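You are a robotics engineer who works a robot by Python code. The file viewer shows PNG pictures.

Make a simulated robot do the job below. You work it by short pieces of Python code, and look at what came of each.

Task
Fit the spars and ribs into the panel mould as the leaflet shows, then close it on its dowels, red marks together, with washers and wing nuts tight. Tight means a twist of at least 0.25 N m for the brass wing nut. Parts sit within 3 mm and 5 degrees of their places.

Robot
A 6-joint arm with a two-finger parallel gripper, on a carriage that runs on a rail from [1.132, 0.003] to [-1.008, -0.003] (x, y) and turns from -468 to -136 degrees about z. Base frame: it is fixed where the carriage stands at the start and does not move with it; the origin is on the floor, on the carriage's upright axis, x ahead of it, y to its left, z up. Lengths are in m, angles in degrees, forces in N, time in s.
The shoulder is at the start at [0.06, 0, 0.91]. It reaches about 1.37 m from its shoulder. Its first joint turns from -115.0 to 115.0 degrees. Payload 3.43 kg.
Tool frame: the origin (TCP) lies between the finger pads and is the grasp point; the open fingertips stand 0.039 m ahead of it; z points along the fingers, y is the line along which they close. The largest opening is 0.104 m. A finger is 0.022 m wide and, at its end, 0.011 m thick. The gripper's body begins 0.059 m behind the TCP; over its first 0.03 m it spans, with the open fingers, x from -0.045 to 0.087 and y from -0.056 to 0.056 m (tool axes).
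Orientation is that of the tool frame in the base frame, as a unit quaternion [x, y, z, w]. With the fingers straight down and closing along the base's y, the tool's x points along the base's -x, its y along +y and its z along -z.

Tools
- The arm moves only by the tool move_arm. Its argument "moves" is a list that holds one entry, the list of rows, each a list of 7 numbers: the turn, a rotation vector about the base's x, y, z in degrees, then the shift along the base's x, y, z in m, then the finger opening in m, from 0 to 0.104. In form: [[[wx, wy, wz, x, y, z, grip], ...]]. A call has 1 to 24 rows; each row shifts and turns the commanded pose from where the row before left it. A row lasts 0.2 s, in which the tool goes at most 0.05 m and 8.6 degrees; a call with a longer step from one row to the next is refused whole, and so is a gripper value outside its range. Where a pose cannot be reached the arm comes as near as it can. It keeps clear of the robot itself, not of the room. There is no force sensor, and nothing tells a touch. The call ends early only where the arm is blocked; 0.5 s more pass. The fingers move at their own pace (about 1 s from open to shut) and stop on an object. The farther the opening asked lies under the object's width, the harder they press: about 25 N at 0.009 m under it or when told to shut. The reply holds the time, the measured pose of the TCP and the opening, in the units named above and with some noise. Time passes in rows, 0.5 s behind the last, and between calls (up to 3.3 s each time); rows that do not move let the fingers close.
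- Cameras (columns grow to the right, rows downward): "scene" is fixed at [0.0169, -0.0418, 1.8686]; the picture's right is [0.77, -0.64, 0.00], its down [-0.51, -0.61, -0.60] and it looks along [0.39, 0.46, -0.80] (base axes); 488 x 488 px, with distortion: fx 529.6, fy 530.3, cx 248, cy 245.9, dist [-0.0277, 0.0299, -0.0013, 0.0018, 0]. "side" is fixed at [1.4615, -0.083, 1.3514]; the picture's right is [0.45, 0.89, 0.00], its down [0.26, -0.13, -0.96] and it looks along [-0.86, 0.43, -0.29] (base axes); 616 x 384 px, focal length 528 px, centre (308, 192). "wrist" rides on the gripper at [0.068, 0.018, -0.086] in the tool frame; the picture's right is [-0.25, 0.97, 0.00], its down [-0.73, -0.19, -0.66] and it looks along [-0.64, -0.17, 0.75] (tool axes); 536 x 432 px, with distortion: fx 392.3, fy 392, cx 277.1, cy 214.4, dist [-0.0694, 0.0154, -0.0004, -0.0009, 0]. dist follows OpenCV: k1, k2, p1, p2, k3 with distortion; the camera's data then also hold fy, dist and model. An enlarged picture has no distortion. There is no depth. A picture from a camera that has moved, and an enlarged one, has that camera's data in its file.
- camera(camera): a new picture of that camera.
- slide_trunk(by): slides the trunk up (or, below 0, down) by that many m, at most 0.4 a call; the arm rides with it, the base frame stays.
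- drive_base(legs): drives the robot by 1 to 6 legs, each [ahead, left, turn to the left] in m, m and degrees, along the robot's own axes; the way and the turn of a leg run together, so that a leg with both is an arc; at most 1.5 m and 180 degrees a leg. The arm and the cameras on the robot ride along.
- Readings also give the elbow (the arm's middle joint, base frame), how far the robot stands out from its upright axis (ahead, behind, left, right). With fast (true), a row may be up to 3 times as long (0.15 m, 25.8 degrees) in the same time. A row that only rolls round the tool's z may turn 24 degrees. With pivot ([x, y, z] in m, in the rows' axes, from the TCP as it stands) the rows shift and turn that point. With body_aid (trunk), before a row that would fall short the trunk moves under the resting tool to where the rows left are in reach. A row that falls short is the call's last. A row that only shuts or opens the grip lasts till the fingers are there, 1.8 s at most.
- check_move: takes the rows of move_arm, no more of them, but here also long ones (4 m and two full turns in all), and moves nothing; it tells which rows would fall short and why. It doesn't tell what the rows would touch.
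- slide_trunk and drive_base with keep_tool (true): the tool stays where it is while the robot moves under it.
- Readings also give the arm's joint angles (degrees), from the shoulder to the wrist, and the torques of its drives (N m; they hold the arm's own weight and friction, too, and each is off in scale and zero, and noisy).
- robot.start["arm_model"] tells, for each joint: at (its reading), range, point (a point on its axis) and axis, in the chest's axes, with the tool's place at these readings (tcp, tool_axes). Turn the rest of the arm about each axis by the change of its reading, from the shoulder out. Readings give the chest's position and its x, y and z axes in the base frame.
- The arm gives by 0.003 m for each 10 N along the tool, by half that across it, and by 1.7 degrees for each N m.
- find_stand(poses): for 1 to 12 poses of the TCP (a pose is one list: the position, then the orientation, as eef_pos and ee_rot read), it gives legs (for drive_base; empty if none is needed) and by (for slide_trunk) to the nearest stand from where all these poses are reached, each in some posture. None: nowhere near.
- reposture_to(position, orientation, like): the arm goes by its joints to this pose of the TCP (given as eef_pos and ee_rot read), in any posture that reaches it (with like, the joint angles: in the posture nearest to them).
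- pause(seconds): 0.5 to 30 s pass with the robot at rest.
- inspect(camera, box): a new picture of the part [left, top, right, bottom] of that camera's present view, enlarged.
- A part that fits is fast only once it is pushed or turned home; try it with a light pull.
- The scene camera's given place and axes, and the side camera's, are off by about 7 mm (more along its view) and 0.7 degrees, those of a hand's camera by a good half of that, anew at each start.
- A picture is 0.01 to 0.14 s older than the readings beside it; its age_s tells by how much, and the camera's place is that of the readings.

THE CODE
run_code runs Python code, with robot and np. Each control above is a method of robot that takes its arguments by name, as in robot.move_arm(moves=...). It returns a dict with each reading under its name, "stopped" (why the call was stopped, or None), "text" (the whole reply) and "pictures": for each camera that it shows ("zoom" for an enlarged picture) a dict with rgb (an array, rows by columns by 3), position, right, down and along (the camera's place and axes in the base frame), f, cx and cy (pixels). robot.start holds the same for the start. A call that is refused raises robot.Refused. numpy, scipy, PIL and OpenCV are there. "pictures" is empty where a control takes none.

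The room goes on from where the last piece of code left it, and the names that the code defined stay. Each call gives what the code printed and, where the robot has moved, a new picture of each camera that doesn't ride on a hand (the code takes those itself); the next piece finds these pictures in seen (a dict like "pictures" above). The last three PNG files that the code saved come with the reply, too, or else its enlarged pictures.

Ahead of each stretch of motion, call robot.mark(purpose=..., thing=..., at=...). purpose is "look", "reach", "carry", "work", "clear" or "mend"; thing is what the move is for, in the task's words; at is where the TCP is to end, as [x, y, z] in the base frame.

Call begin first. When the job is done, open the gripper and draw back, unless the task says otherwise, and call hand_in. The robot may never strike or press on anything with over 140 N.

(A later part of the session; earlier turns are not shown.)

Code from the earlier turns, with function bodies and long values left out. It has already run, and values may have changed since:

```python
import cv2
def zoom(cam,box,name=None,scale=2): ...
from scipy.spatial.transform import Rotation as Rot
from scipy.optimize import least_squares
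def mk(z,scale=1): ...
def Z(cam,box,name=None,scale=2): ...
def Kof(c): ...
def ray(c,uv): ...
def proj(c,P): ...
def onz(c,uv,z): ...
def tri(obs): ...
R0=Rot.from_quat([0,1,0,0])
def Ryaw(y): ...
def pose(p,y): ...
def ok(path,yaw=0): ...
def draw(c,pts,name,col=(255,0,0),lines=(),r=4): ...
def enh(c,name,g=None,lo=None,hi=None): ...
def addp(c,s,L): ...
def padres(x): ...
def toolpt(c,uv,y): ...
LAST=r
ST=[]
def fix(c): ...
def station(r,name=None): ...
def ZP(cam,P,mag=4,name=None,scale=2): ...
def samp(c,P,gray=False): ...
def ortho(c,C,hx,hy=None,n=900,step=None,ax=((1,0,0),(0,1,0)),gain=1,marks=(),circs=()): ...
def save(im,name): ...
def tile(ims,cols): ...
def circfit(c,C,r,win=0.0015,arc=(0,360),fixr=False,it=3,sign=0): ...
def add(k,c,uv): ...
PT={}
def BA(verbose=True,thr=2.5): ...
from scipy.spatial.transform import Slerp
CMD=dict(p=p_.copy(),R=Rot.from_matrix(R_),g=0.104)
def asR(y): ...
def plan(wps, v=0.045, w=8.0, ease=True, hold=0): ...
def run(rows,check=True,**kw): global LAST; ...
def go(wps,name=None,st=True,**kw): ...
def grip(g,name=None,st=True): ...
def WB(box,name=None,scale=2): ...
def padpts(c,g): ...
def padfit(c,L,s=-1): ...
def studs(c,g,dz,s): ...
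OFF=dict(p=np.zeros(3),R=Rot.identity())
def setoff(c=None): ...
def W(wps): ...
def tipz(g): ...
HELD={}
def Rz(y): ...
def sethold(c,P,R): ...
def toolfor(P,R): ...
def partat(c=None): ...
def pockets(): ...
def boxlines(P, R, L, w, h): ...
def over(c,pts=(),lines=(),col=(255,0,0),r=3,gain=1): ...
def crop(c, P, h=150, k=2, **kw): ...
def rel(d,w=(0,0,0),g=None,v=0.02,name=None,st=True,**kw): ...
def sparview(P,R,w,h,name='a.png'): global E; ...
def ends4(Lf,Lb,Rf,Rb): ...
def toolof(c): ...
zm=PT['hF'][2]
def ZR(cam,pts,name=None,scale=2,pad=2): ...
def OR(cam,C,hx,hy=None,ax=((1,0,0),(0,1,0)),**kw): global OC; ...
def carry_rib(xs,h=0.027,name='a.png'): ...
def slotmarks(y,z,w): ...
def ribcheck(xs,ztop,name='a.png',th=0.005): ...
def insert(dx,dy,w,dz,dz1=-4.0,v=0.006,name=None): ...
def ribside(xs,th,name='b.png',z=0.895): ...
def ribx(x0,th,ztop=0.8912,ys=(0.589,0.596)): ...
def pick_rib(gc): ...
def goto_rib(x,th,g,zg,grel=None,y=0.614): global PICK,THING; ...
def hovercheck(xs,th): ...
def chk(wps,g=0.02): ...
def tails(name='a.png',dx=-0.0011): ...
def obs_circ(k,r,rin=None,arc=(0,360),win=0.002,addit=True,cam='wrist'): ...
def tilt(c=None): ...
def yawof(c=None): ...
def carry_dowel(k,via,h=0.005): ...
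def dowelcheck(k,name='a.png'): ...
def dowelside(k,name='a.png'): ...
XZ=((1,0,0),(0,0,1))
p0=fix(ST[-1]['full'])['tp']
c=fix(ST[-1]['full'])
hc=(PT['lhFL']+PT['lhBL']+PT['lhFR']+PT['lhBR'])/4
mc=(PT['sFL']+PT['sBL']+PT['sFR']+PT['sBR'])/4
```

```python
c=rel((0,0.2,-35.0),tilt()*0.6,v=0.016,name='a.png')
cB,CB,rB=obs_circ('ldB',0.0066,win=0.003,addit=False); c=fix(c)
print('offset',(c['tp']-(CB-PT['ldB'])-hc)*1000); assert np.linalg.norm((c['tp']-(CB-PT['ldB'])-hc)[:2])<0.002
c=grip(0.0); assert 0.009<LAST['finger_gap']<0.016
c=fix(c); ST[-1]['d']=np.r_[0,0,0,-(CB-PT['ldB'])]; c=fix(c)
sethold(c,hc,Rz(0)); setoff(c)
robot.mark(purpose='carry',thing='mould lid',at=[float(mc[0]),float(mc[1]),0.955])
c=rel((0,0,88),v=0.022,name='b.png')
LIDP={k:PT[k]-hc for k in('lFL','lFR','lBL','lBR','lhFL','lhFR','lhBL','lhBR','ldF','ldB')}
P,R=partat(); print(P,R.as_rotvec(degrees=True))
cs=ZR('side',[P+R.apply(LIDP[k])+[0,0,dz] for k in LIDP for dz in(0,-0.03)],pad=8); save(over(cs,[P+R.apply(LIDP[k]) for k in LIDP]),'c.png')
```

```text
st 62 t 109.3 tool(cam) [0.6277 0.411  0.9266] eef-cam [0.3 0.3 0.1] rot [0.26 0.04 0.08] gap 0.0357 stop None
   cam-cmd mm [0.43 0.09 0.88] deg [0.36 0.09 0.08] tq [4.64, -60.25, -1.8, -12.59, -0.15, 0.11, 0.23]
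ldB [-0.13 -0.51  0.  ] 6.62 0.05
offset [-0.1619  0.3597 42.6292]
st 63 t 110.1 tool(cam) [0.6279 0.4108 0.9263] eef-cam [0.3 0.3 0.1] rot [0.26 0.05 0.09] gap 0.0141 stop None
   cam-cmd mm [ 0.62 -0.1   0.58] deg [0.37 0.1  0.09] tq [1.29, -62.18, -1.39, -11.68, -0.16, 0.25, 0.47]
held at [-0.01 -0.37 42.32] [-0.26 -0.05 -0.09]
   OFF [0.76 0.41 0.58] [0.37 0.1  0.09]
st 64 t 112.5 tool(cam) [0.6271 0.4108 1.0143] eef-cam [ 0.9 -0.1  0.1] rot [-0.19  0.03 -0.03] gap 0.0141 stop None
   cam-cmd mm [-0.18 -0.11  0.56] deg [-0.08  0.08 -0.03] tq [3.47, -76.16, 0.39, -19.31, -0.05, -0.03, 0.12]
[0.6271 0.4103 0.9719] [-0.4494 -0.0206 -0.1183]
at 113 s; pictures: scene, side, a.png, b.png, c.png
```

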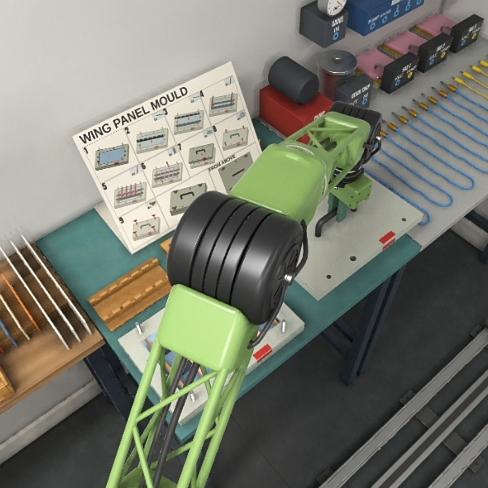

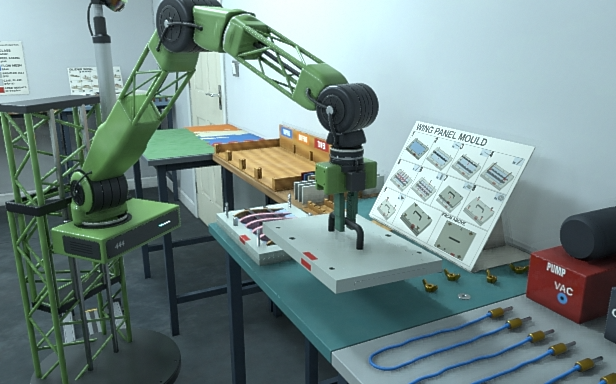

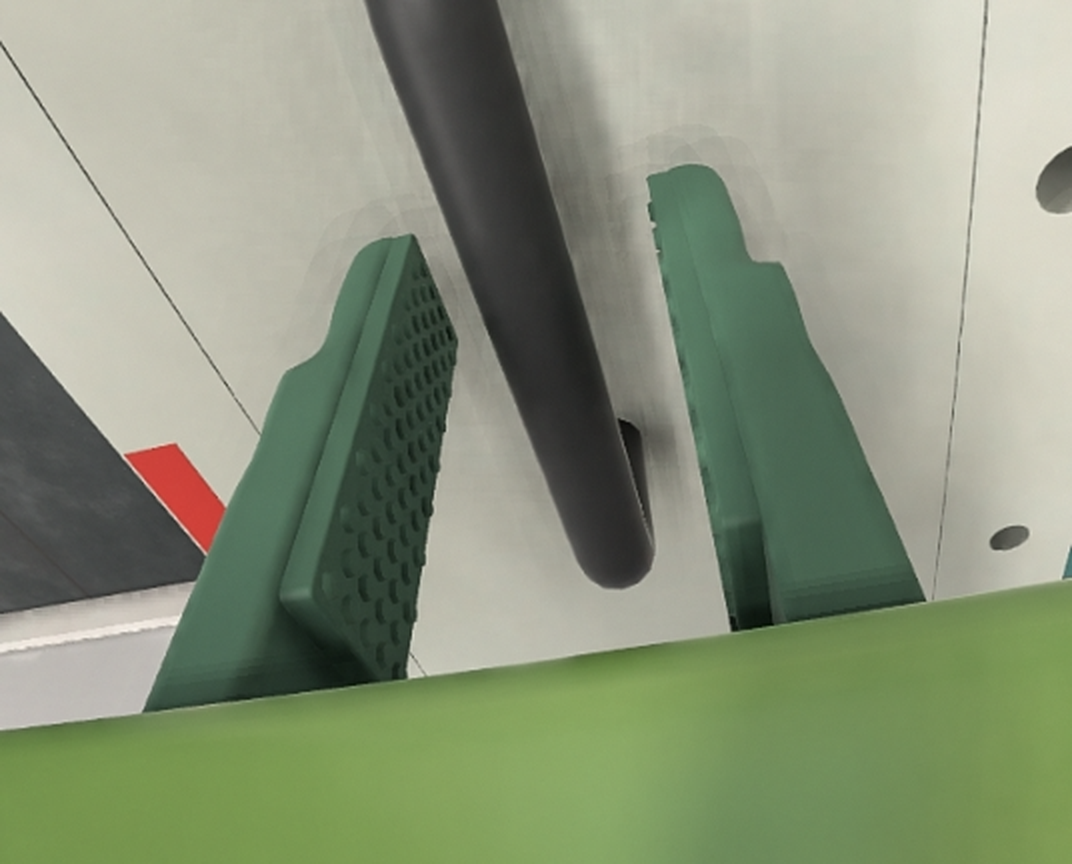

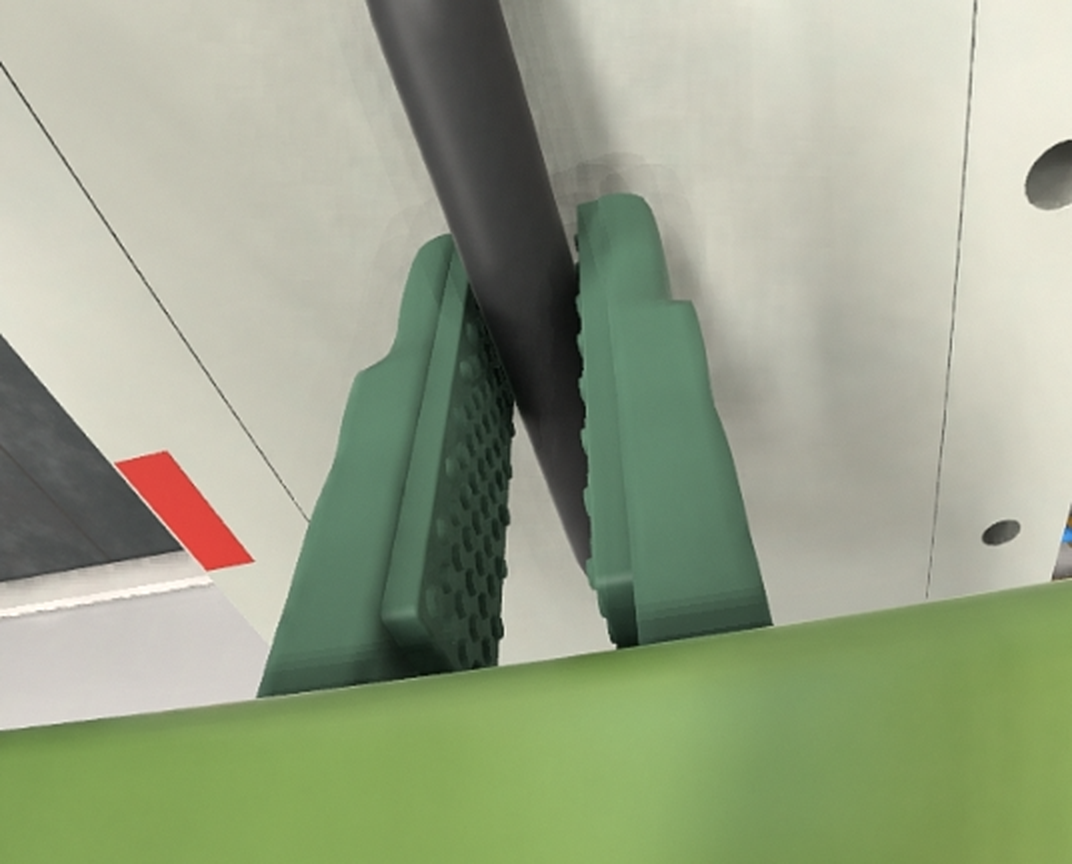

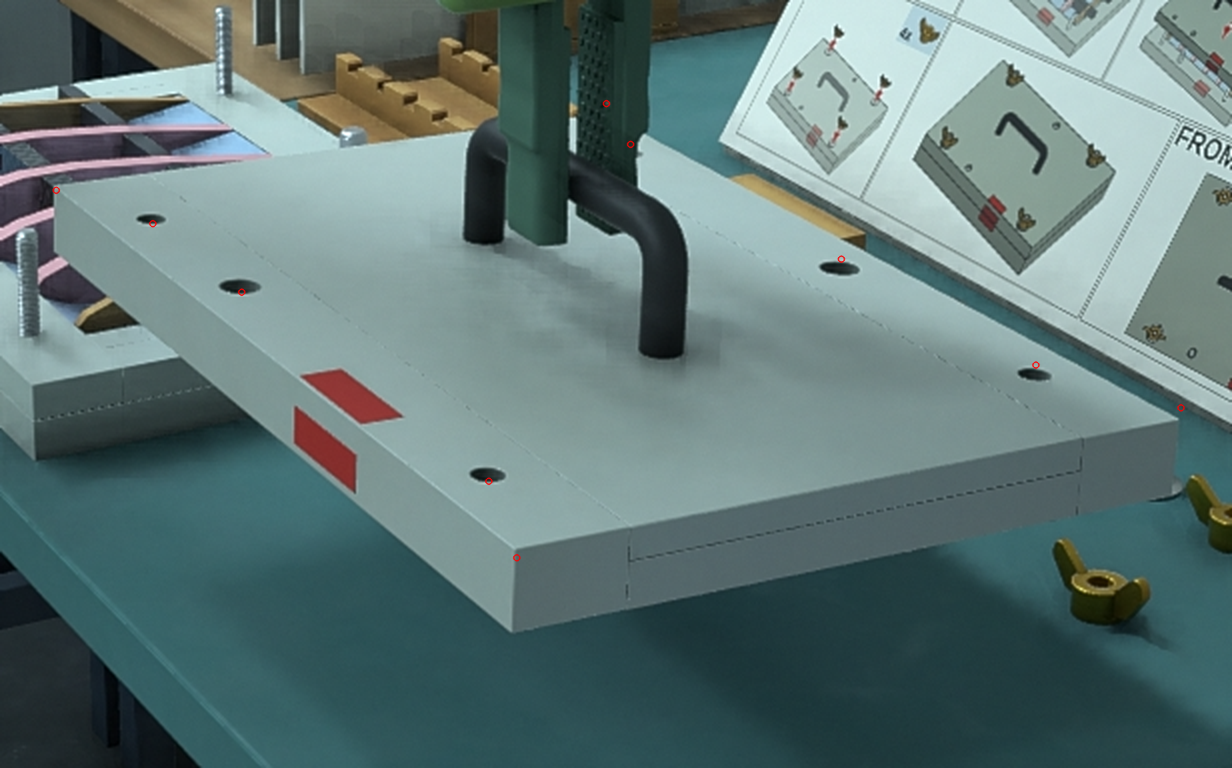

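```python
def lidfit(P,R,cams,it=2,verbose=True):
    # edge fit of the lid's holes (top rims) and top outline in the given pictures
    P=np.array(P); hx,hy=0.1595,0.1094
    pts=[];tan=[]
    for k,r in (('lhFL',.005),('lhFR',.005),('lhBL',.005),('lhBR',.005),('ldF',.0066),('ldB',.0066)):
        for a in np.radians(np.arange(0,360,20)): pts.append(LIDP[k]+r*np.array([np.cos(a),np.sin(a),0])); tan.append([-np.sin(a),np.cos(a),0])
    pts=np.array(pts);tan=np.array(tan)
    for win in (9,4,3)[3-it-1:]:
        D=[]
        for c in cams:
            X=P+R.apply(pts); u=proj(c,X); t=proj(c,X+R.apply(tan)*1e-4)-u; t/=np.linalg.norm(t,axis=1)[:,None]; n=np.c_[t[:,1],-t[:,0]]
            cen=proj(c,P+R.apply(np.repeat(pts.reshape(6,-1,3).mean(1),18,0))); n*=np.sign(((u-cen)*n).sum(1))[:,None]
            s=np.arange(-win,win+.01,.25); Q=(u[:,None,:]+n[:,None,:]*s[None,:,None]).astype(np.float32)
            I=cv2.remap(c['im'].astype(np.float32).mean(2),Q[...,0],Q[...,1],cv2.INTER_LINEAR); G=np.gradient(cv2.GaussianBlur(I,(0,0),sigmaX=2,sigmaY=0.01),axis=1)
            j=G.argmax(1); ok=(G.max(1)>2.0)&(j>1)&(j<len(s)-2); D.append((c,ok,u+n*s[j][:,None],n))
        def f(x):
            Rr=Rot.from_rotvec(x[:3])*R; X=P+x[3:]+Rr.apply(pts)
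            return np.concatenate([((proj(c,X)-q)*n).sum(1)[ok] for c,ok,q,n in D]+[x[:3]/0.02,x[3:]/0.004])
        s_=least_squares(f,np.zeros(6),loss='cauchy',f_scale=0.7,x_scale=0.001); P=P+s_.x[3:]; R=Rot.from_rotvec(s_.x[:3])*R
    if verbose: print('lid',P,R.as_rotvec(degrees=True).round(2),'n',[int(d[1].sum()) for d in D],'med',np.median(np.abs(s_.fun)).round(2))
    return P,R
def lidcams(P,R):
    pts=[P+R.apply(LIDP[k])+[0,0,dz] for k in LIDP for dz in(0,-0.03)]
    return ZR('side',pts,pad=4),ZR('scene',pts,pad=4)
def lidshow(P,R,cams,name):
    L=[[P+R.apply(LIDP[k]+r*np.array([np.cos(a),np.sin(a),0])) for a in np.radians(np.arange(0,361,20))] for k,r in (('lhFL',.005),('lhFR',.005),('lhBL',.005),('lhBR',.005),('ldF',.0066),('ldB',.0066))]
    for c,n in zip(cams,name): save(over(c,[P+R.apply(LIDP[k]) for k in('lFL','lFR','lBL','lBR')],L),n)
def lidpnp(c,L,P,R):
    def f(x): return np.concatenate([proj(c,P+x[3:]+(Rot.from_rotvec(x[:3])*R).apply(LIDP[k]))-uv for k,uv in L.items()]+[x[3:]/0.002])
    s=least_squares(f,np.zeros(6),x_scale=0.001); return P+s.x[3:],Rot.from_rotvec(s.x[:3])*R
P1,R1=lidpnp(cs,dict(lhFL=(151,219),ldF=(240,287),lhFR=(487,475),lhBR=(1034,374),ldB=(839,268),lFR=(514,549),lBR=(1178,420),lFL=(54,184)),P,R); print(P1,R1.as_rotvec(degrees=True))
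cams=lidcams(P1,R1); P1,R1=lidfit(P1,R1,cams,it=1); lidshow(P1,R1,cams[1:],['a.png'])
```

```text
[0.6274 0.4096 0.9713] [-1.9865 -0.0779 -0.1487]
lid [0.627  0.41   0.9713] [-2.02 -0.1  -0.09] n [97, 57] med 0.38
at 113 s; pictures: a.png
```

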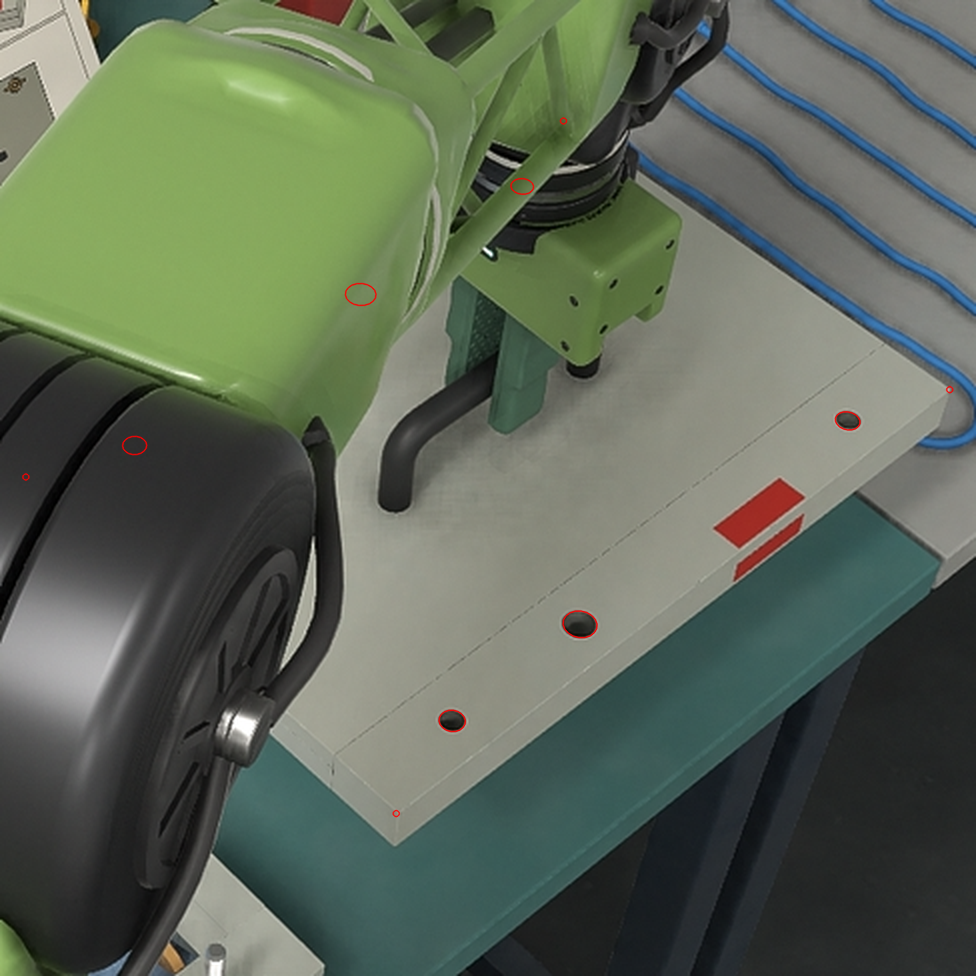

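```python
c=fix(ST[-1]['full']); sethold(c,P1,R1); setoff(c); OFF['p']=np.array([0.0004,0.0,0.0010]); OFF['R']=Rot.identity()
p,R=toolfor((mc[0],mc[1],0.9635),Rz(0)); print(p,(R*R0.inv()).as_rotvec(degrees=True)); p0=c['tp']
c=go(W([((p0[0]-0.02,p0[1],1.016),R,None,0.015),((p[0]+0.02,p[1],1.016),R,None,0.032),((p[0],p[1],1.013),R,None,0.014),(p,R,None,0.007)]),'b.png')
P,R=partat(); print(P,R.as_rotvec(degrees=True))
cams=lidcams(P,R); P1,R1=lidfit(P,R,cams,it=2); lidshow(P1,R1,cams,['a.png','b.png'])
```

```text
held at [ 0.07 -0.68 42.99] [-1.83 -0.14 -0.07]
   OFF [-0.18 -0.11  0.56] [-0.08  0.08 -0.03]
[0.2791 0.4108 1.0065] [1.835  0.1378 0.0659]
st 65 t 116.1 tool(cam) [0.2777 0.4109 1.0069] eef-cam [0.4 1.  0.4] rot [ 1.79  0.27 -0.01] gap 0.0141 stop None
   cam-cmd mm [-1.03  0.19  1.39] deg [-0.05  0.13 -0.07] tq [5.12, -44.75, -2.15, -13.99, -0.09, 0.09, 0.12]
[0.2774 0.4116 0.9639] [-0.0478  0.1284 -0.0695]
lid [0.278  0.4114 0.9637] [-2.17  0.42 -0.13] n [108, 85] med 0.37
at 116 s; pictures: scene, side, a.png, b.png
```

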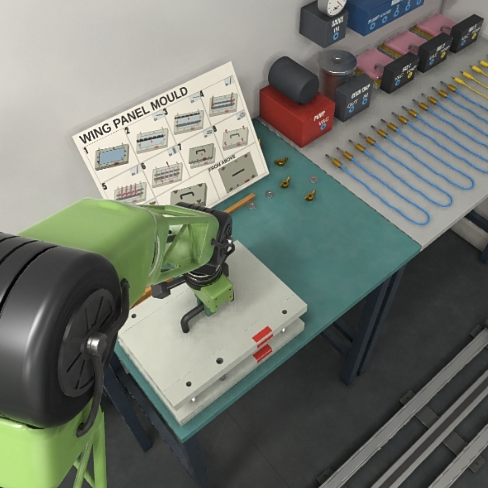

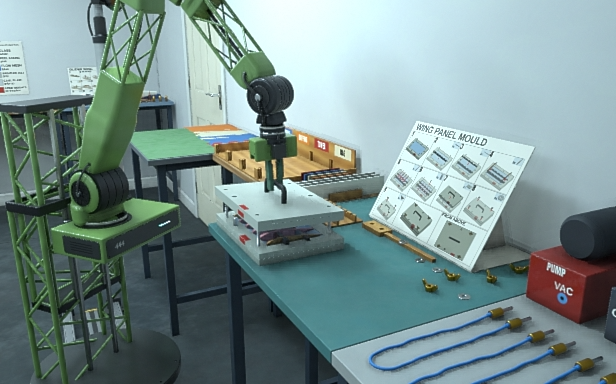

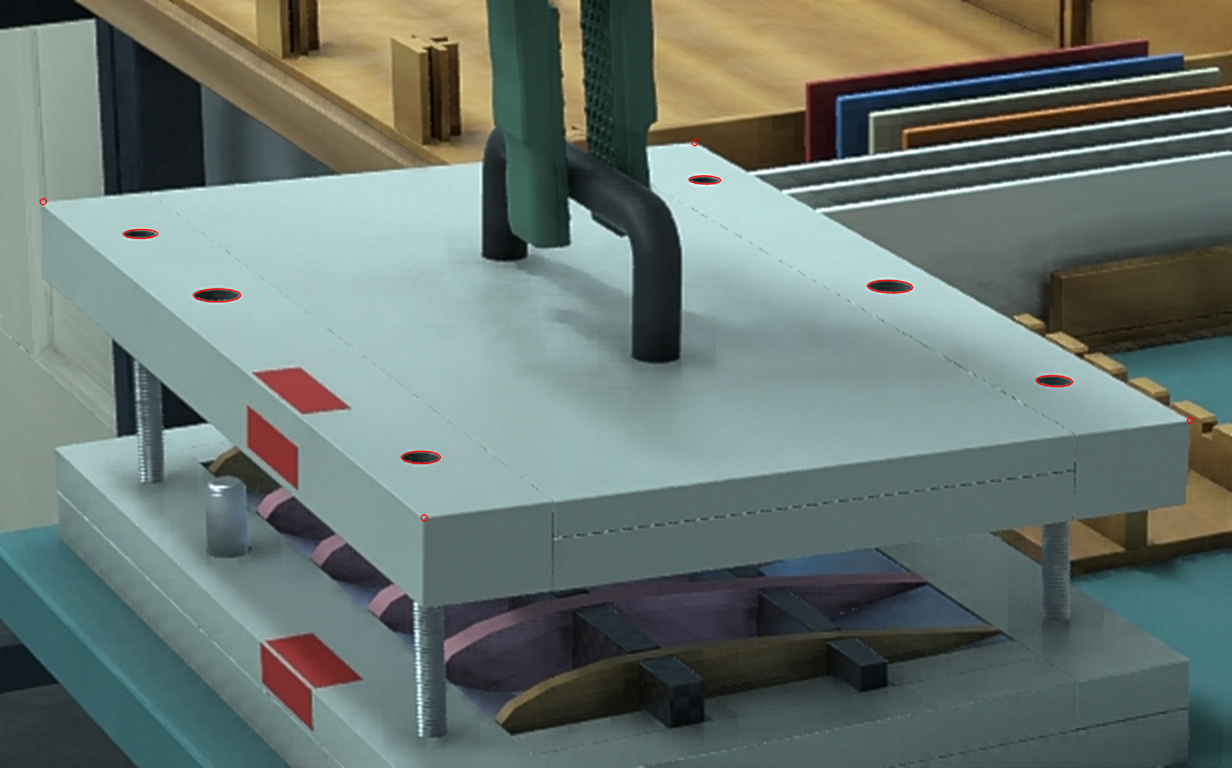

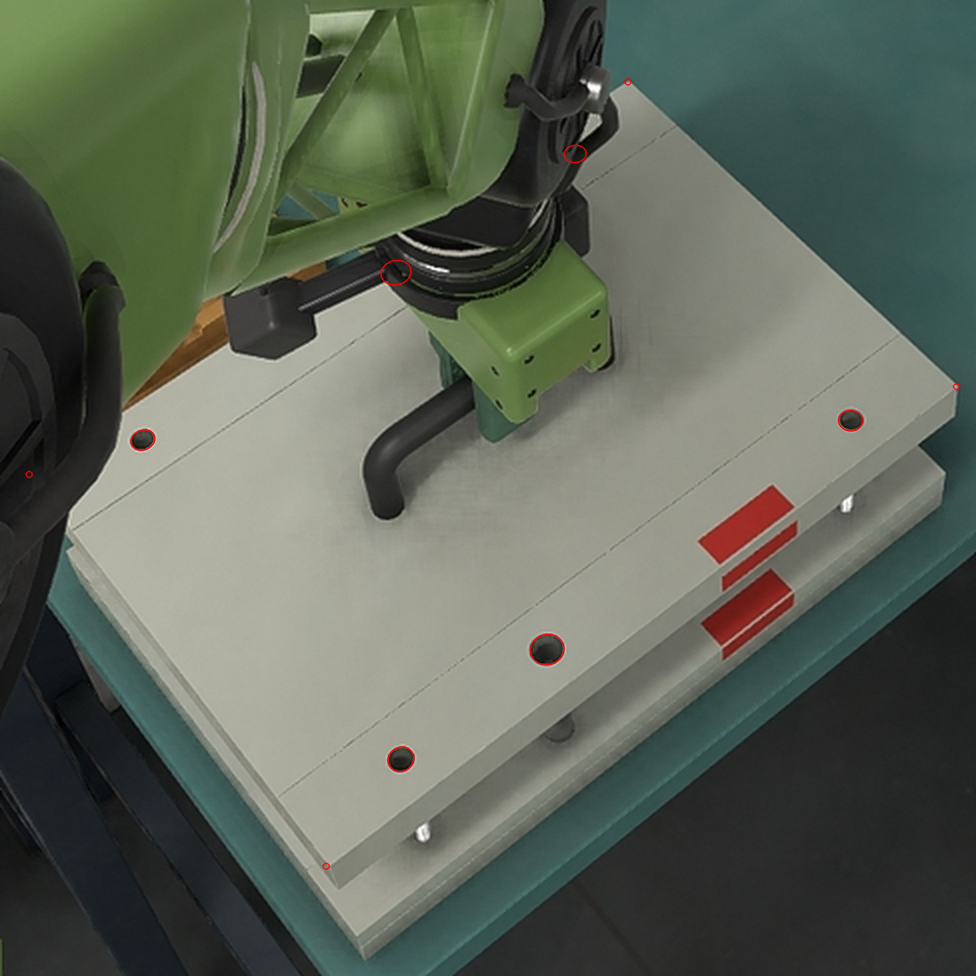

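```python
c=fix(ST[-1]['full']); sethold(c,P1,R1)
c=insert(0.85,0.9,(0,-0.3,0.12),-19.0,dz1=-2.5,v=0.004)
P,R=partat(); print(P,R.as_rotvec(degrees=True))
cams=lidcams(P,R); P1,R1=lidfit(P,R,cams,it=2); lidshow(P1,R1,cams,['a.png'])
```

```text
held at [-0.5  -0.88 43.17] [-3.95  0.15 -0.13]
st 66 t 117.7 tool(cam) [0.2784 0.4137 0.9873] eef-cam [ 0.4  1.1 -0. ] rot [ 1.74 -0.13 -0.02] gap 0.0141 stop None
   cam-cmd mm [-1.13  2.04  0.83] deg [-0.1   0.03 -0.21] tq [4.52, -46.39, 0.08, -14.8, 0.22, 0.11, 0.41]
[0.279  0.4141 0.9441] [-2.2133  0.0208 -0.1536]
lid [0.2792 0.4129 0.9443] [-2.12  0.06 -0.07] n [108, 80] med 0.47
at 118 s; pictures: scene, side, a.png
```

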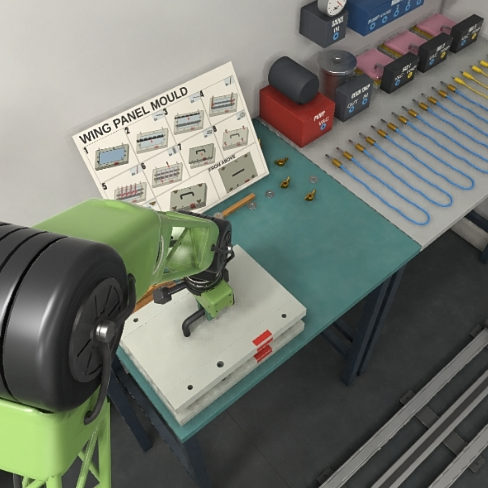

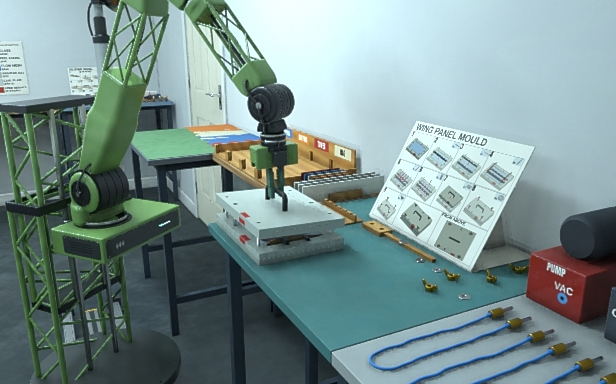

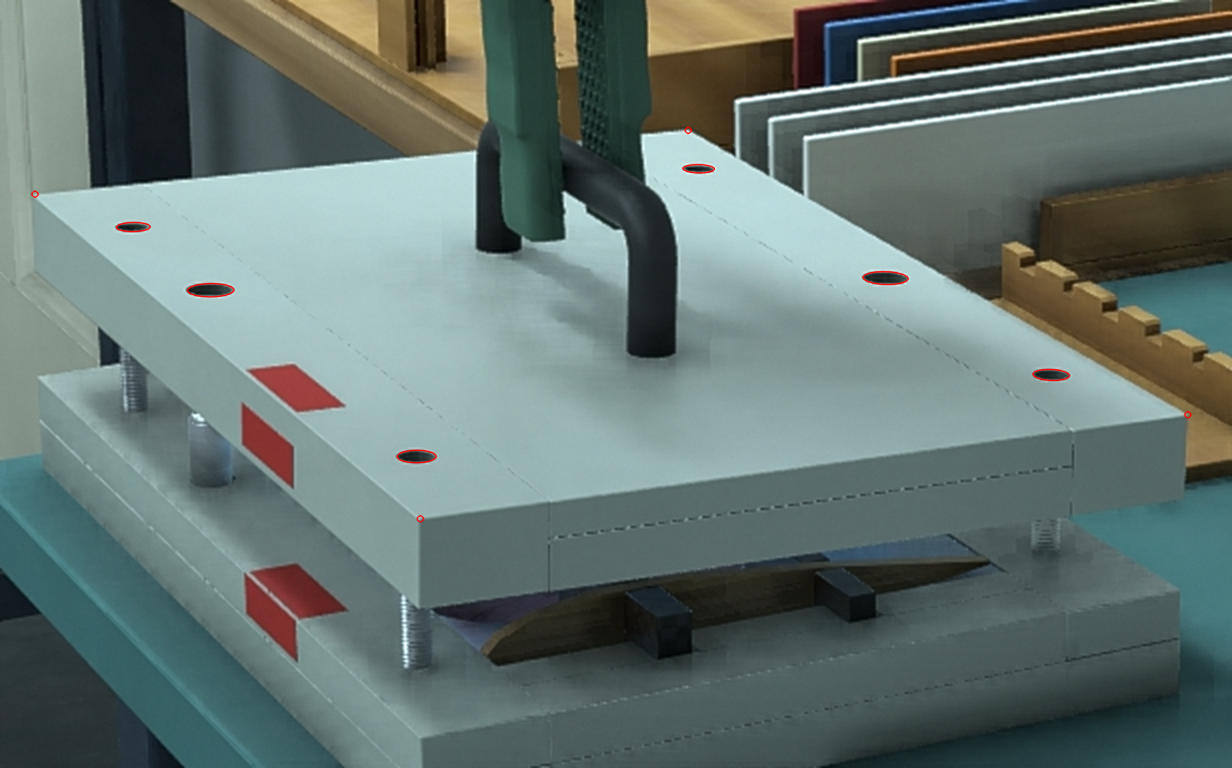

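```python
c=fix(ST[-1]['full']); sethold(c,P1,R1); p=CMD['p']; R=CMD['R']
c=go([(p+np.array(d)/1000,R,None,0.003) for d in((-0.2,-1.1,-5),(-0.2,-1.5,-22),(-0.2,-2.6,-30.5))])
P,R=partat(); print(P,R.as_rotvec(degrees=True))
cams=lidcams(P,Rz(0)); P1,R1=lidfit(np.array([mc[0],mc[1],zm+0.024]),Rz(0),cams,it=2); lidshow(P1,R1,cams,['a.png','b.png'])
```

```text
held at [-0.68 -2.07 42.95] [-3.86  0.19 -0.05]
st 67 t 120.4 tool(cam) [0.278  0.4084 0.958 ] eef-cam [ 0.3  0.7 -0.3] rot [ 1.84 -0.45  0.12] gap 0.0141 stop None
   cam-cmd mm [-1.43 -0.65  2.01] deg [ 0.01 -0.29 -0.08] tq [4.09, -43.0, 0.56, -11.57, -0.2, -0.22, 0.76]
[0.279  0.4077 0.915 ] [-2.0172 -0.2564  0.0551]
lid [0.2784 0.4106 0.9143] [ 0.07  0.08 -0.03] n [95, 80] med 0.43
at 120 s; pictures: scene, side, a.png, b.png
```

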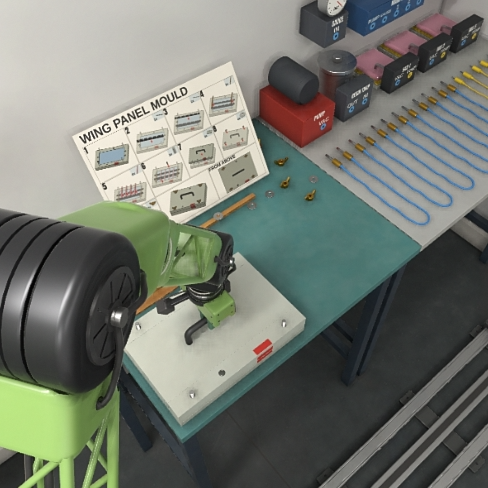

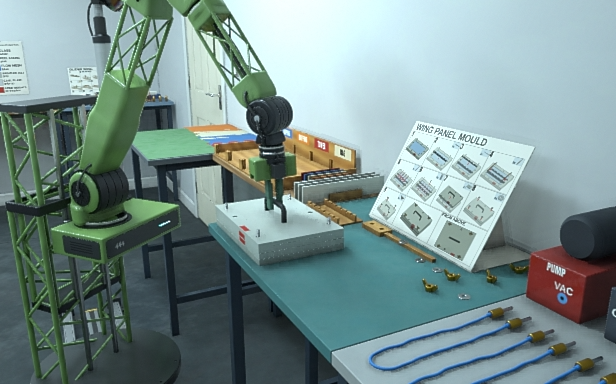

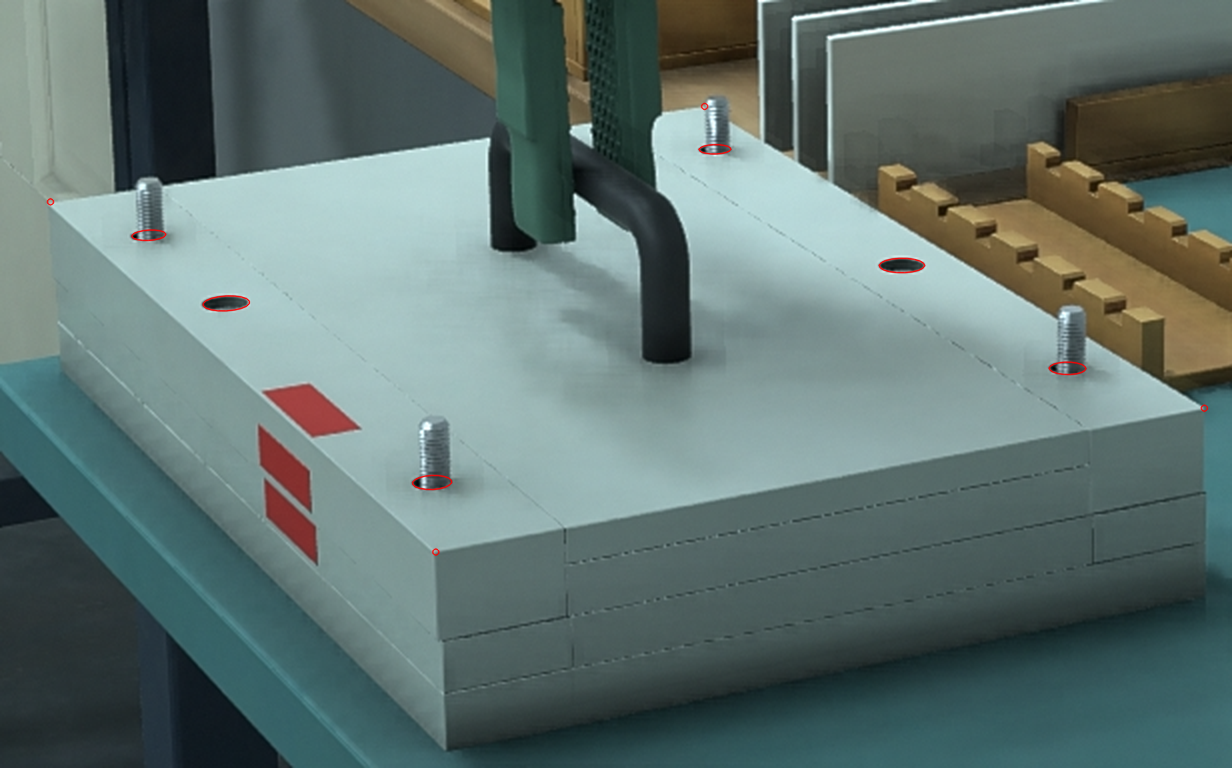

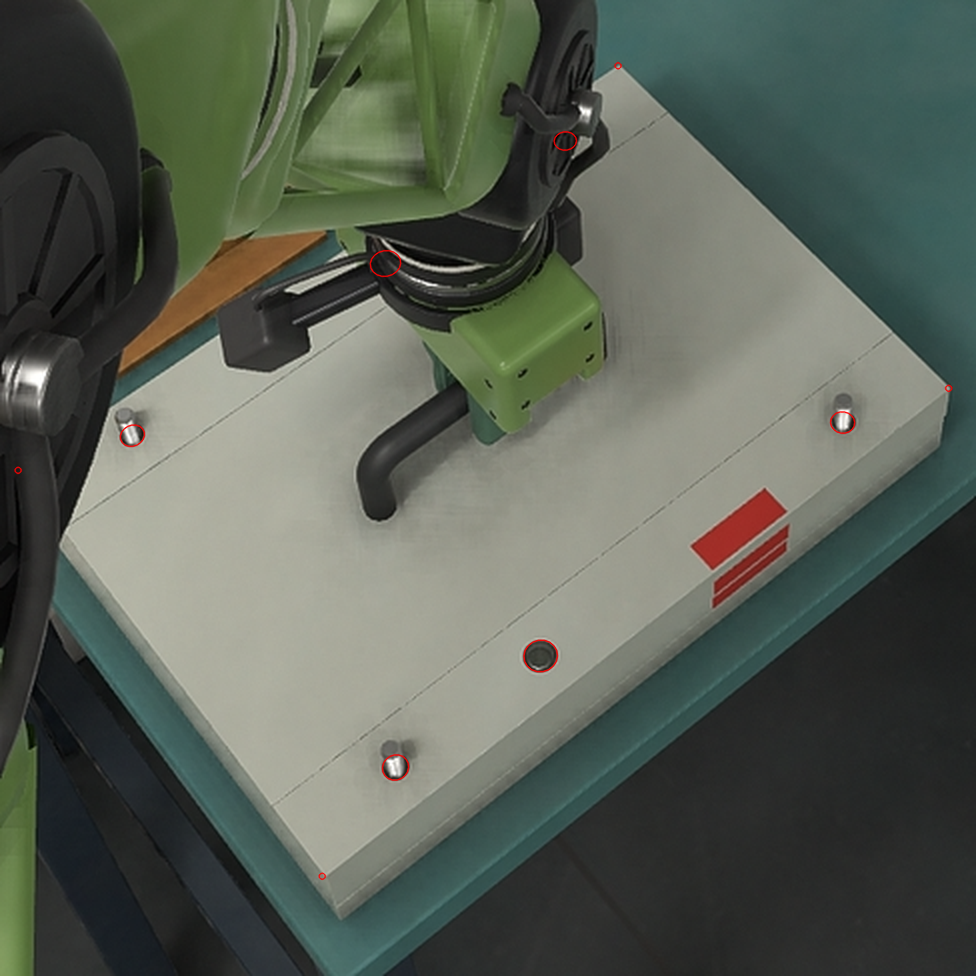

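```python
ZL=0.9143
p0=fix(ST[-1]['full'])['tp']
robot.mark(purpose='clear',thing='mould lid',at=[float(p0[0]),float(p0[1]),1.0])
grip(0.032,st=False)
OFF['p']=np.array([0.0,0.0,0.0012]); OFF['R']=Rot.identity()
q=PT['w1'].copy(); robot.mark(purpose='reach',thing='washer',at=[float(q[0]),float(q[1]),0.893])
c=go(W([((p0[0],p0[1]+0.001,0.998),0,None,0.02),((p0[0]+0.015,p0[1]+0.02,1.008),0,None),((q[0]-0.012,q[1]-0.015,0.965),0,None),((q[0],q[1],0.94),0,None,0.03),((q[0],q[1],0.912),0,None,0.016)]),'a.png')
def washer_in_tool(P,arc=(90,270),win=0.003,name='b.png',n=500):
    c=ZR('wrist',[P+np.array([a,b,0])*0.017 for a in(-1,1) for b in(-1,1)],pad=4)
    C,r_,e=circfit(c,P,0.0045,win=win); C,r_,e=circfit(c,C,0.0045,win=0.0008)
    print('hole',((C-P)*1000).round(2),round(r_*1000,3),round(e,3),' minus tcp',((C-c['tp'])*1000).round(2))
    im=ortho(c,C,0.016,n=n,circs=[(C,r_),(C,0.012)])
    if name: save(im,name)
    return C,r_,im
Cw,rw,_=washer_in_tool(PT['w1'])
cams=lidcams(np.array([mc[0],mc[1],ZL]),Rz(0)); P1,R1=lidfit(np.array([mc[0],mc[1],ZL]),Rz(0),cams,it=1)
```

```text
st 68 t 124.9 tool(cam) [0.4878 0.6608 0.912 ] eef-cam [0.  0.6 0.3] rot [ 0.03  0.12 -0.04] gap 0.0317 stop None
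   cam-cmd mm [-0.82  0.08  1.22] deg [ 0.03  0.12 -0.04] tq [3.18, -62.5, -0.19, -9.13, -0.13, 0.31, 0.11]
hole [ 0.18 -0.54  0.  ] 4.461 0.013  minus tcp [  1.    -0.62 -39.71]
lid [0.2784 0.4106 0.9143] [ 0.04  0.07 -0.04] n [95, 82] med 0.41
at 125 s; pictures: scene, side, a.png, b.png
```

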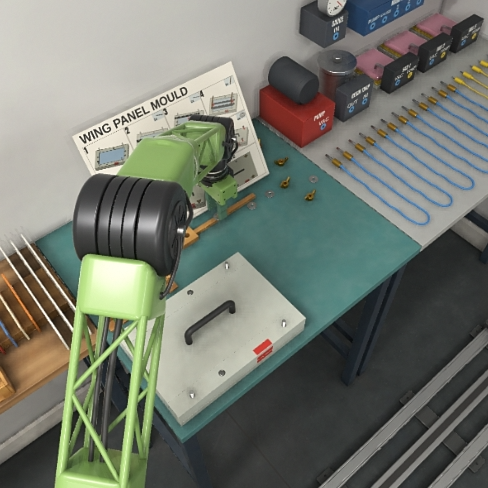

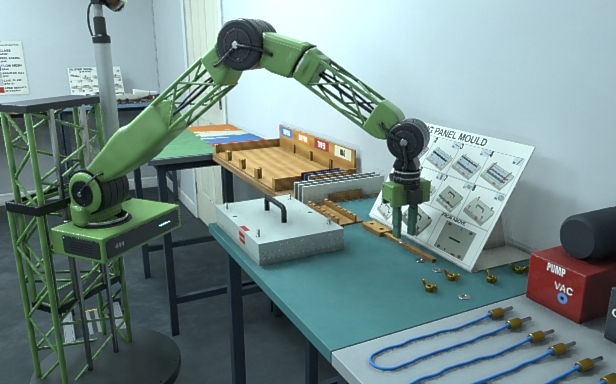

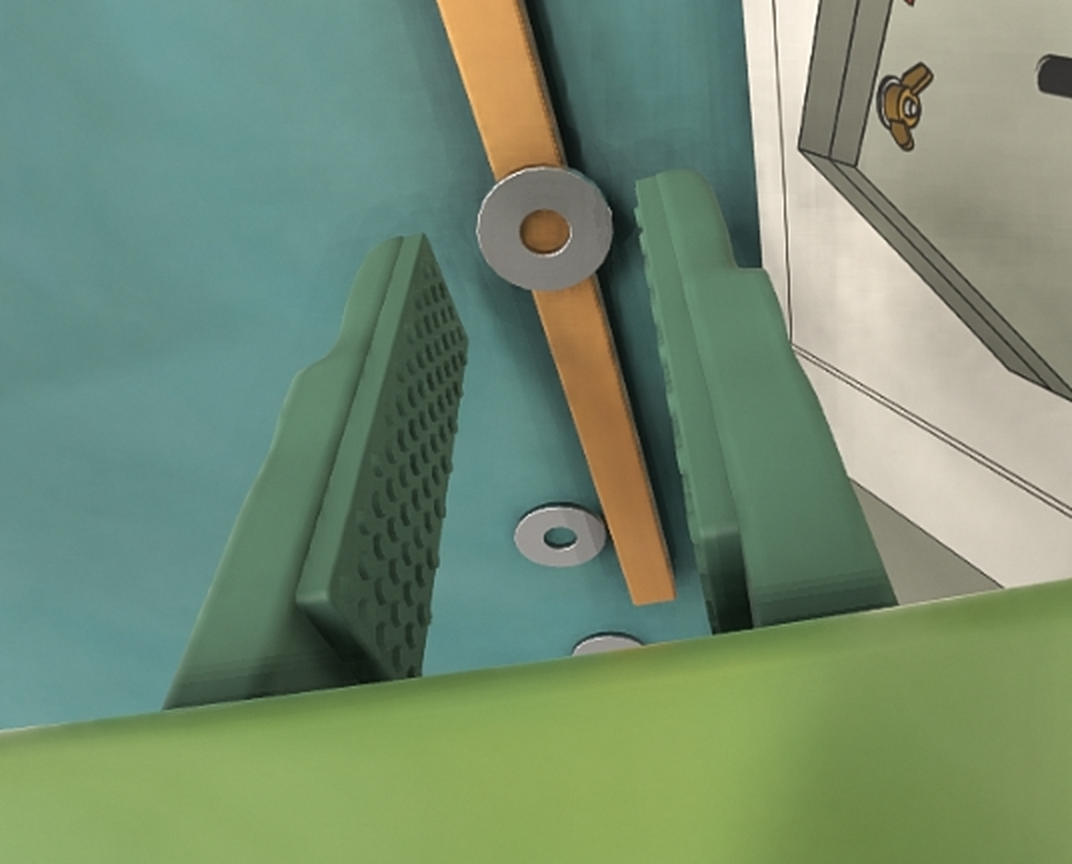

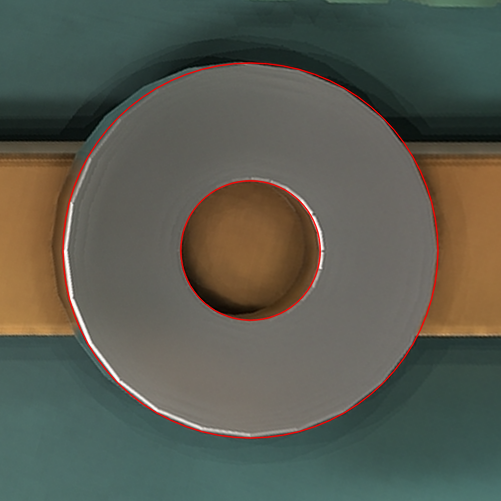

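```python
def washer3d(P,name=None,win=0.003,arcw=55):
    # place of the washer's top centre, height from its apparent size (outer radius 11.93 mm)
    c=ZR('wrist',[P+np.array([a,b,0])*0.017 for a in(-1,1) for b in(-1,1)],pad=4)
    C,r_,e=circfit(c,P,0.00446,win=win); C,r_,e=circfit(c,C,0.00446,win=0.0008)
    v=C-c['p']; az=np.degrees(np.arctan2(v[1],v[0])); xa=np.degrees(np.arctan2(-c['tR'][1,0],-c['tR'][0,0]))
    # rim points on the far side and the flanks
    a=np.radians(np.linspace(xa-arcw,xa+arcw,60)); D=np.stack([np.cos(a),np.sin(a),0*a],1); t=np.linspace(-.0008,.0008,65); r0=r_*11.93/4.46
    I=cv2.GaussianBlur(samp(c,C+D[:,None,:]*(r0+t)[None,:,None]),(0,0),sigmaX=2,sigmaY=.5); g=np.linalg.norm(np.gradient(I,axis=1),axis=2); g[:,:3]=0; g[:,-3:]=0
    ro=np.median(r0+t[g.argmax(1)])
    k=0.5*(0.01193/ro+0.00446/r_) if abs(0.01193/ro-0.00446/r_)<0.006 else 0.00446/r_
    C3=c['p']+v*k
    print('washer r %.3f %.3f e %.3f'%(r_*1000,ro*1000,e),'rel tcp',((C3-c['tp'])*1000).round(2),'in tool',(c['tR'].T@(C3-c['tp'])*1000).round(2))
    if name: save(ortho(c,C,0.018,n=500,circs=[(C,r_),(C,ro)]),name)
    return C3
washer3d(PT['w1'])
c=rel((1.0,-0.6,-19.3),v=0.01,name='a.png')
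Cw=washer3d(PT['w1'],'b.png')
```

```text
washer r 4.458 11.901 e 0.013 rel tcp [  1.08  -0.65 -39.88] in tool [-1.17 -0.67 39.88]
st 69 t 125.8 tool(cam) [0.4897 0.6604 0.8933] eef-cam [ 0.2 -0.2  0.4] rot [ 0.2  -0.01 -0.  ] gap 0.0317 stop None
   cam-cmd mm [0.14 0.37 1.83] deg [ 0.2  -0.01 -0.  ] tq [3.5, -61.56, -0.99, -10.28, -0.32, 0.26, 0.08]
washer r 4.464 11.941 e 0.012 rel tcp [ -0.81   0.55 -20.91] in tool [ 0.82  0.48 20.92]
at 126 s; pictures: scene, side, a.png, b.png
```

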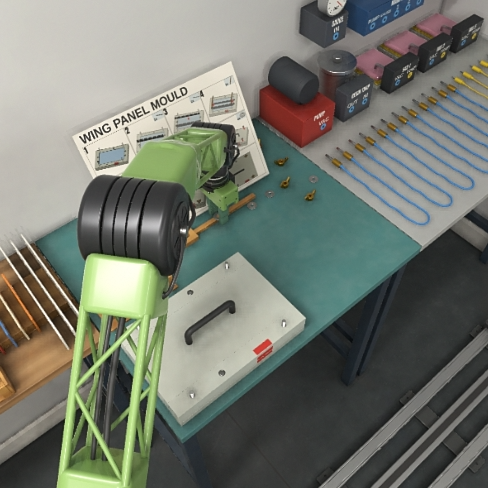

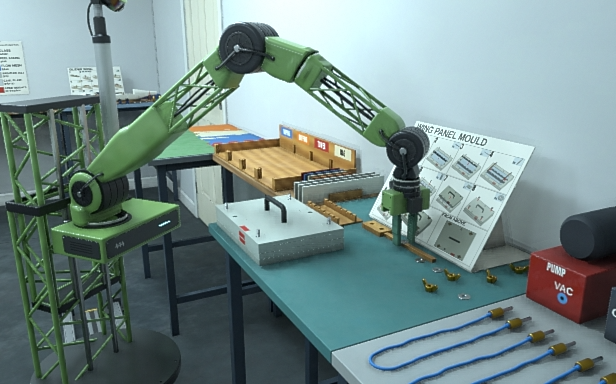

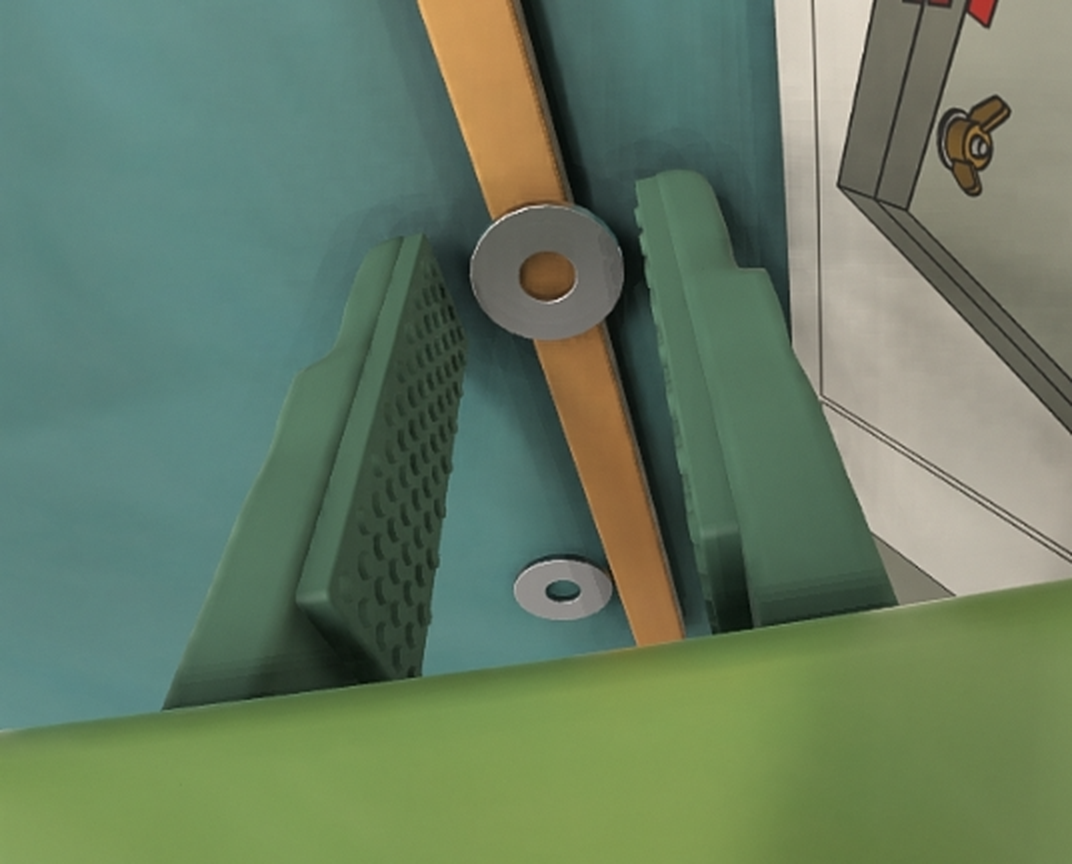

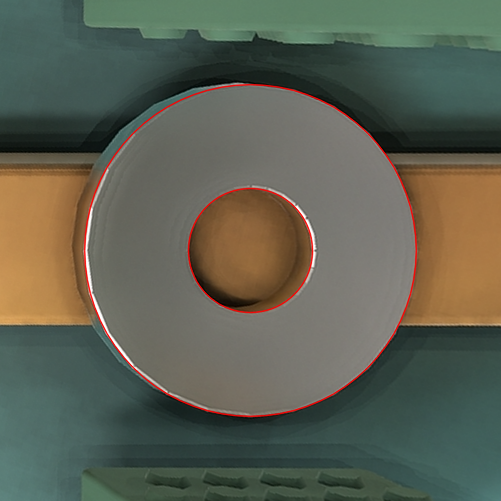

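```python
def carry_small(k,yaw,via,h,thing,name='a.png'):
    c=fix(ST[-1]['full']); p0=c['tp']; R_0=Rot.from_matrix(c['tR']); R=Ryaw(yaw)
    p=PT[k]+[0,0,h]-R.apply(HELD['p'])
    robot.mark(purpose='carry',thing=thing,at=[float(p[0]),float(p[1]),float(p[2]-h-0.014)])
    wp=[((p0[0],p0[1],p0[2]+0.03),R_0,None,0.02)]
    for f,z in via:
        q=p0+(p-p0)*f; wp.append(((q[0],q[1],z),Slerp([0,1],Rot.concatenate([R_0,R]))(f),None))
    return go(W(wp+[(p,R,None,0.018)]),name)
def studtop(k,name='b.png',win=0.0022):
    P=PT[k]; c=ZR('wrist',[P+np.array([a,b,0])*0.009 for a in(-1,1) for b in(-1,1)],pad=4)
    # template: uniform disc of the flat top
    n=160; im=ortho(c,P,0.008,n=n).astype(np.float32); g=cv2.GaussianBlur(im.mean(2),(0,0),0.8); gx=cv2.Sobel(g,cv2.CV_32F,1,0); gy=cv2.Sobel(g,cv2.CV_32F,0,1); m=np.hypot(gx,gy)
    yy,xx=np.mgrid[-35:36,-35:36]; rr=np.hypot(xx,yy); disc=(rr<26.5).astype(np.float32); ring=np.exp(-(rr-29.8)**2/1.5).astype(np.float32)
    sc=cv2.filter2D(np.sqrt(m),-1,ring/ring.sum())-2*cv2.filter2D(np.sqrt(m),-1,disc/disc.sum()); sc[:45]=-1e9; sc[-45:]=-1e9; sc[:,:45]=-1e9; sc[:,-45:]=-1e9
    v,u=np.unravel_index(sc.argmax(),sc.shape); C=P+np.array([u*1e-4-0.008,0.008-v*1e-4,0])
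    C,r_,e=circfit(c,C,0.00298,win=0.0003,it=1)
    print('stud',k,((C-P)*1000).round(2),round(r_*1000,2),round(e,3))
    o=ortho(c,P,0.009,n=450,step=0.002,circs=[(C,r_)])
    if name: save(o,name)
    return C,o
c=grip(0.013); assert 0.021<LAST['finger_gap']<0.0255
c=fix(c); Cw=washer3d(c['tp']+c['tR']@np.array([0.0008,0,0.0209])); sethold(c,Cw,Rz(0)); setoff(c); OFF['p']=np.array([0.0,0.0,0.0014]); OFF['R']=Rot.identity()
c=carry_small('sBL',0,[(0.03,0.965),(0.15,0.99),(0.96,0.995)],0.031,'washer')
c=fix(c); Cw=washer3d(partat()[0]); Cs,_=studtop('sBL'); print('washer minus stud',((Cw-Cs)*1000).round(2))
```

```text
st 70 t 126.3 tool(cam) [0.4898 0.6605 0.8931] eef-cam [ 0.2 -0.2  0.4] rot [ 0.2  -0.01 -0.  ] gap 0.0239 stop None
   cam-cmd mm [0.24 0.47 1.63] deg [ 0.2  -0.01 -0.  ] tq [1.89, -62.72, 0.78, -11.32, -0.19, 0.21, 0.51]
washer r 4.480 11.983 e 0.014 rel tcp [ -0.84   0.01 -20.42] in tool [ 0.85 -0.06 20.42]
held at [ 0.85 -0.06 20.42] [-0.2   0.01  0.  ]
   OFF [0.24 0.47 1.63] [ 0.2  -0.01 -0.  ]
st 71 t 129.3 tool(cam) [0.1639 0.5042 0.9839] eef-cam [ 0.2 -0.4 -0.3] rot [ 0.13  0.   -0.01] gap 0.0239 stop None
   cam-cmd mm [-1.41 -0.07  3.03] deg [ 0.13  0.   -0.01] tq [2.87, -35.23, -0.99, -8.97, 0.0, 0.21, -0.01]
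washer r 4.567 11.790 e 0.022 rel tcp [ -2.11   0.4  -17.94] in tool [ 2.11  0.36 17.94]
stud sBL [-0.92 -1.52  0.  ] 2.98 0.019
washer minus stud [-1.76  1.91 35.12]
at 129 s; pictures: scene, side, a.png, b.png
```

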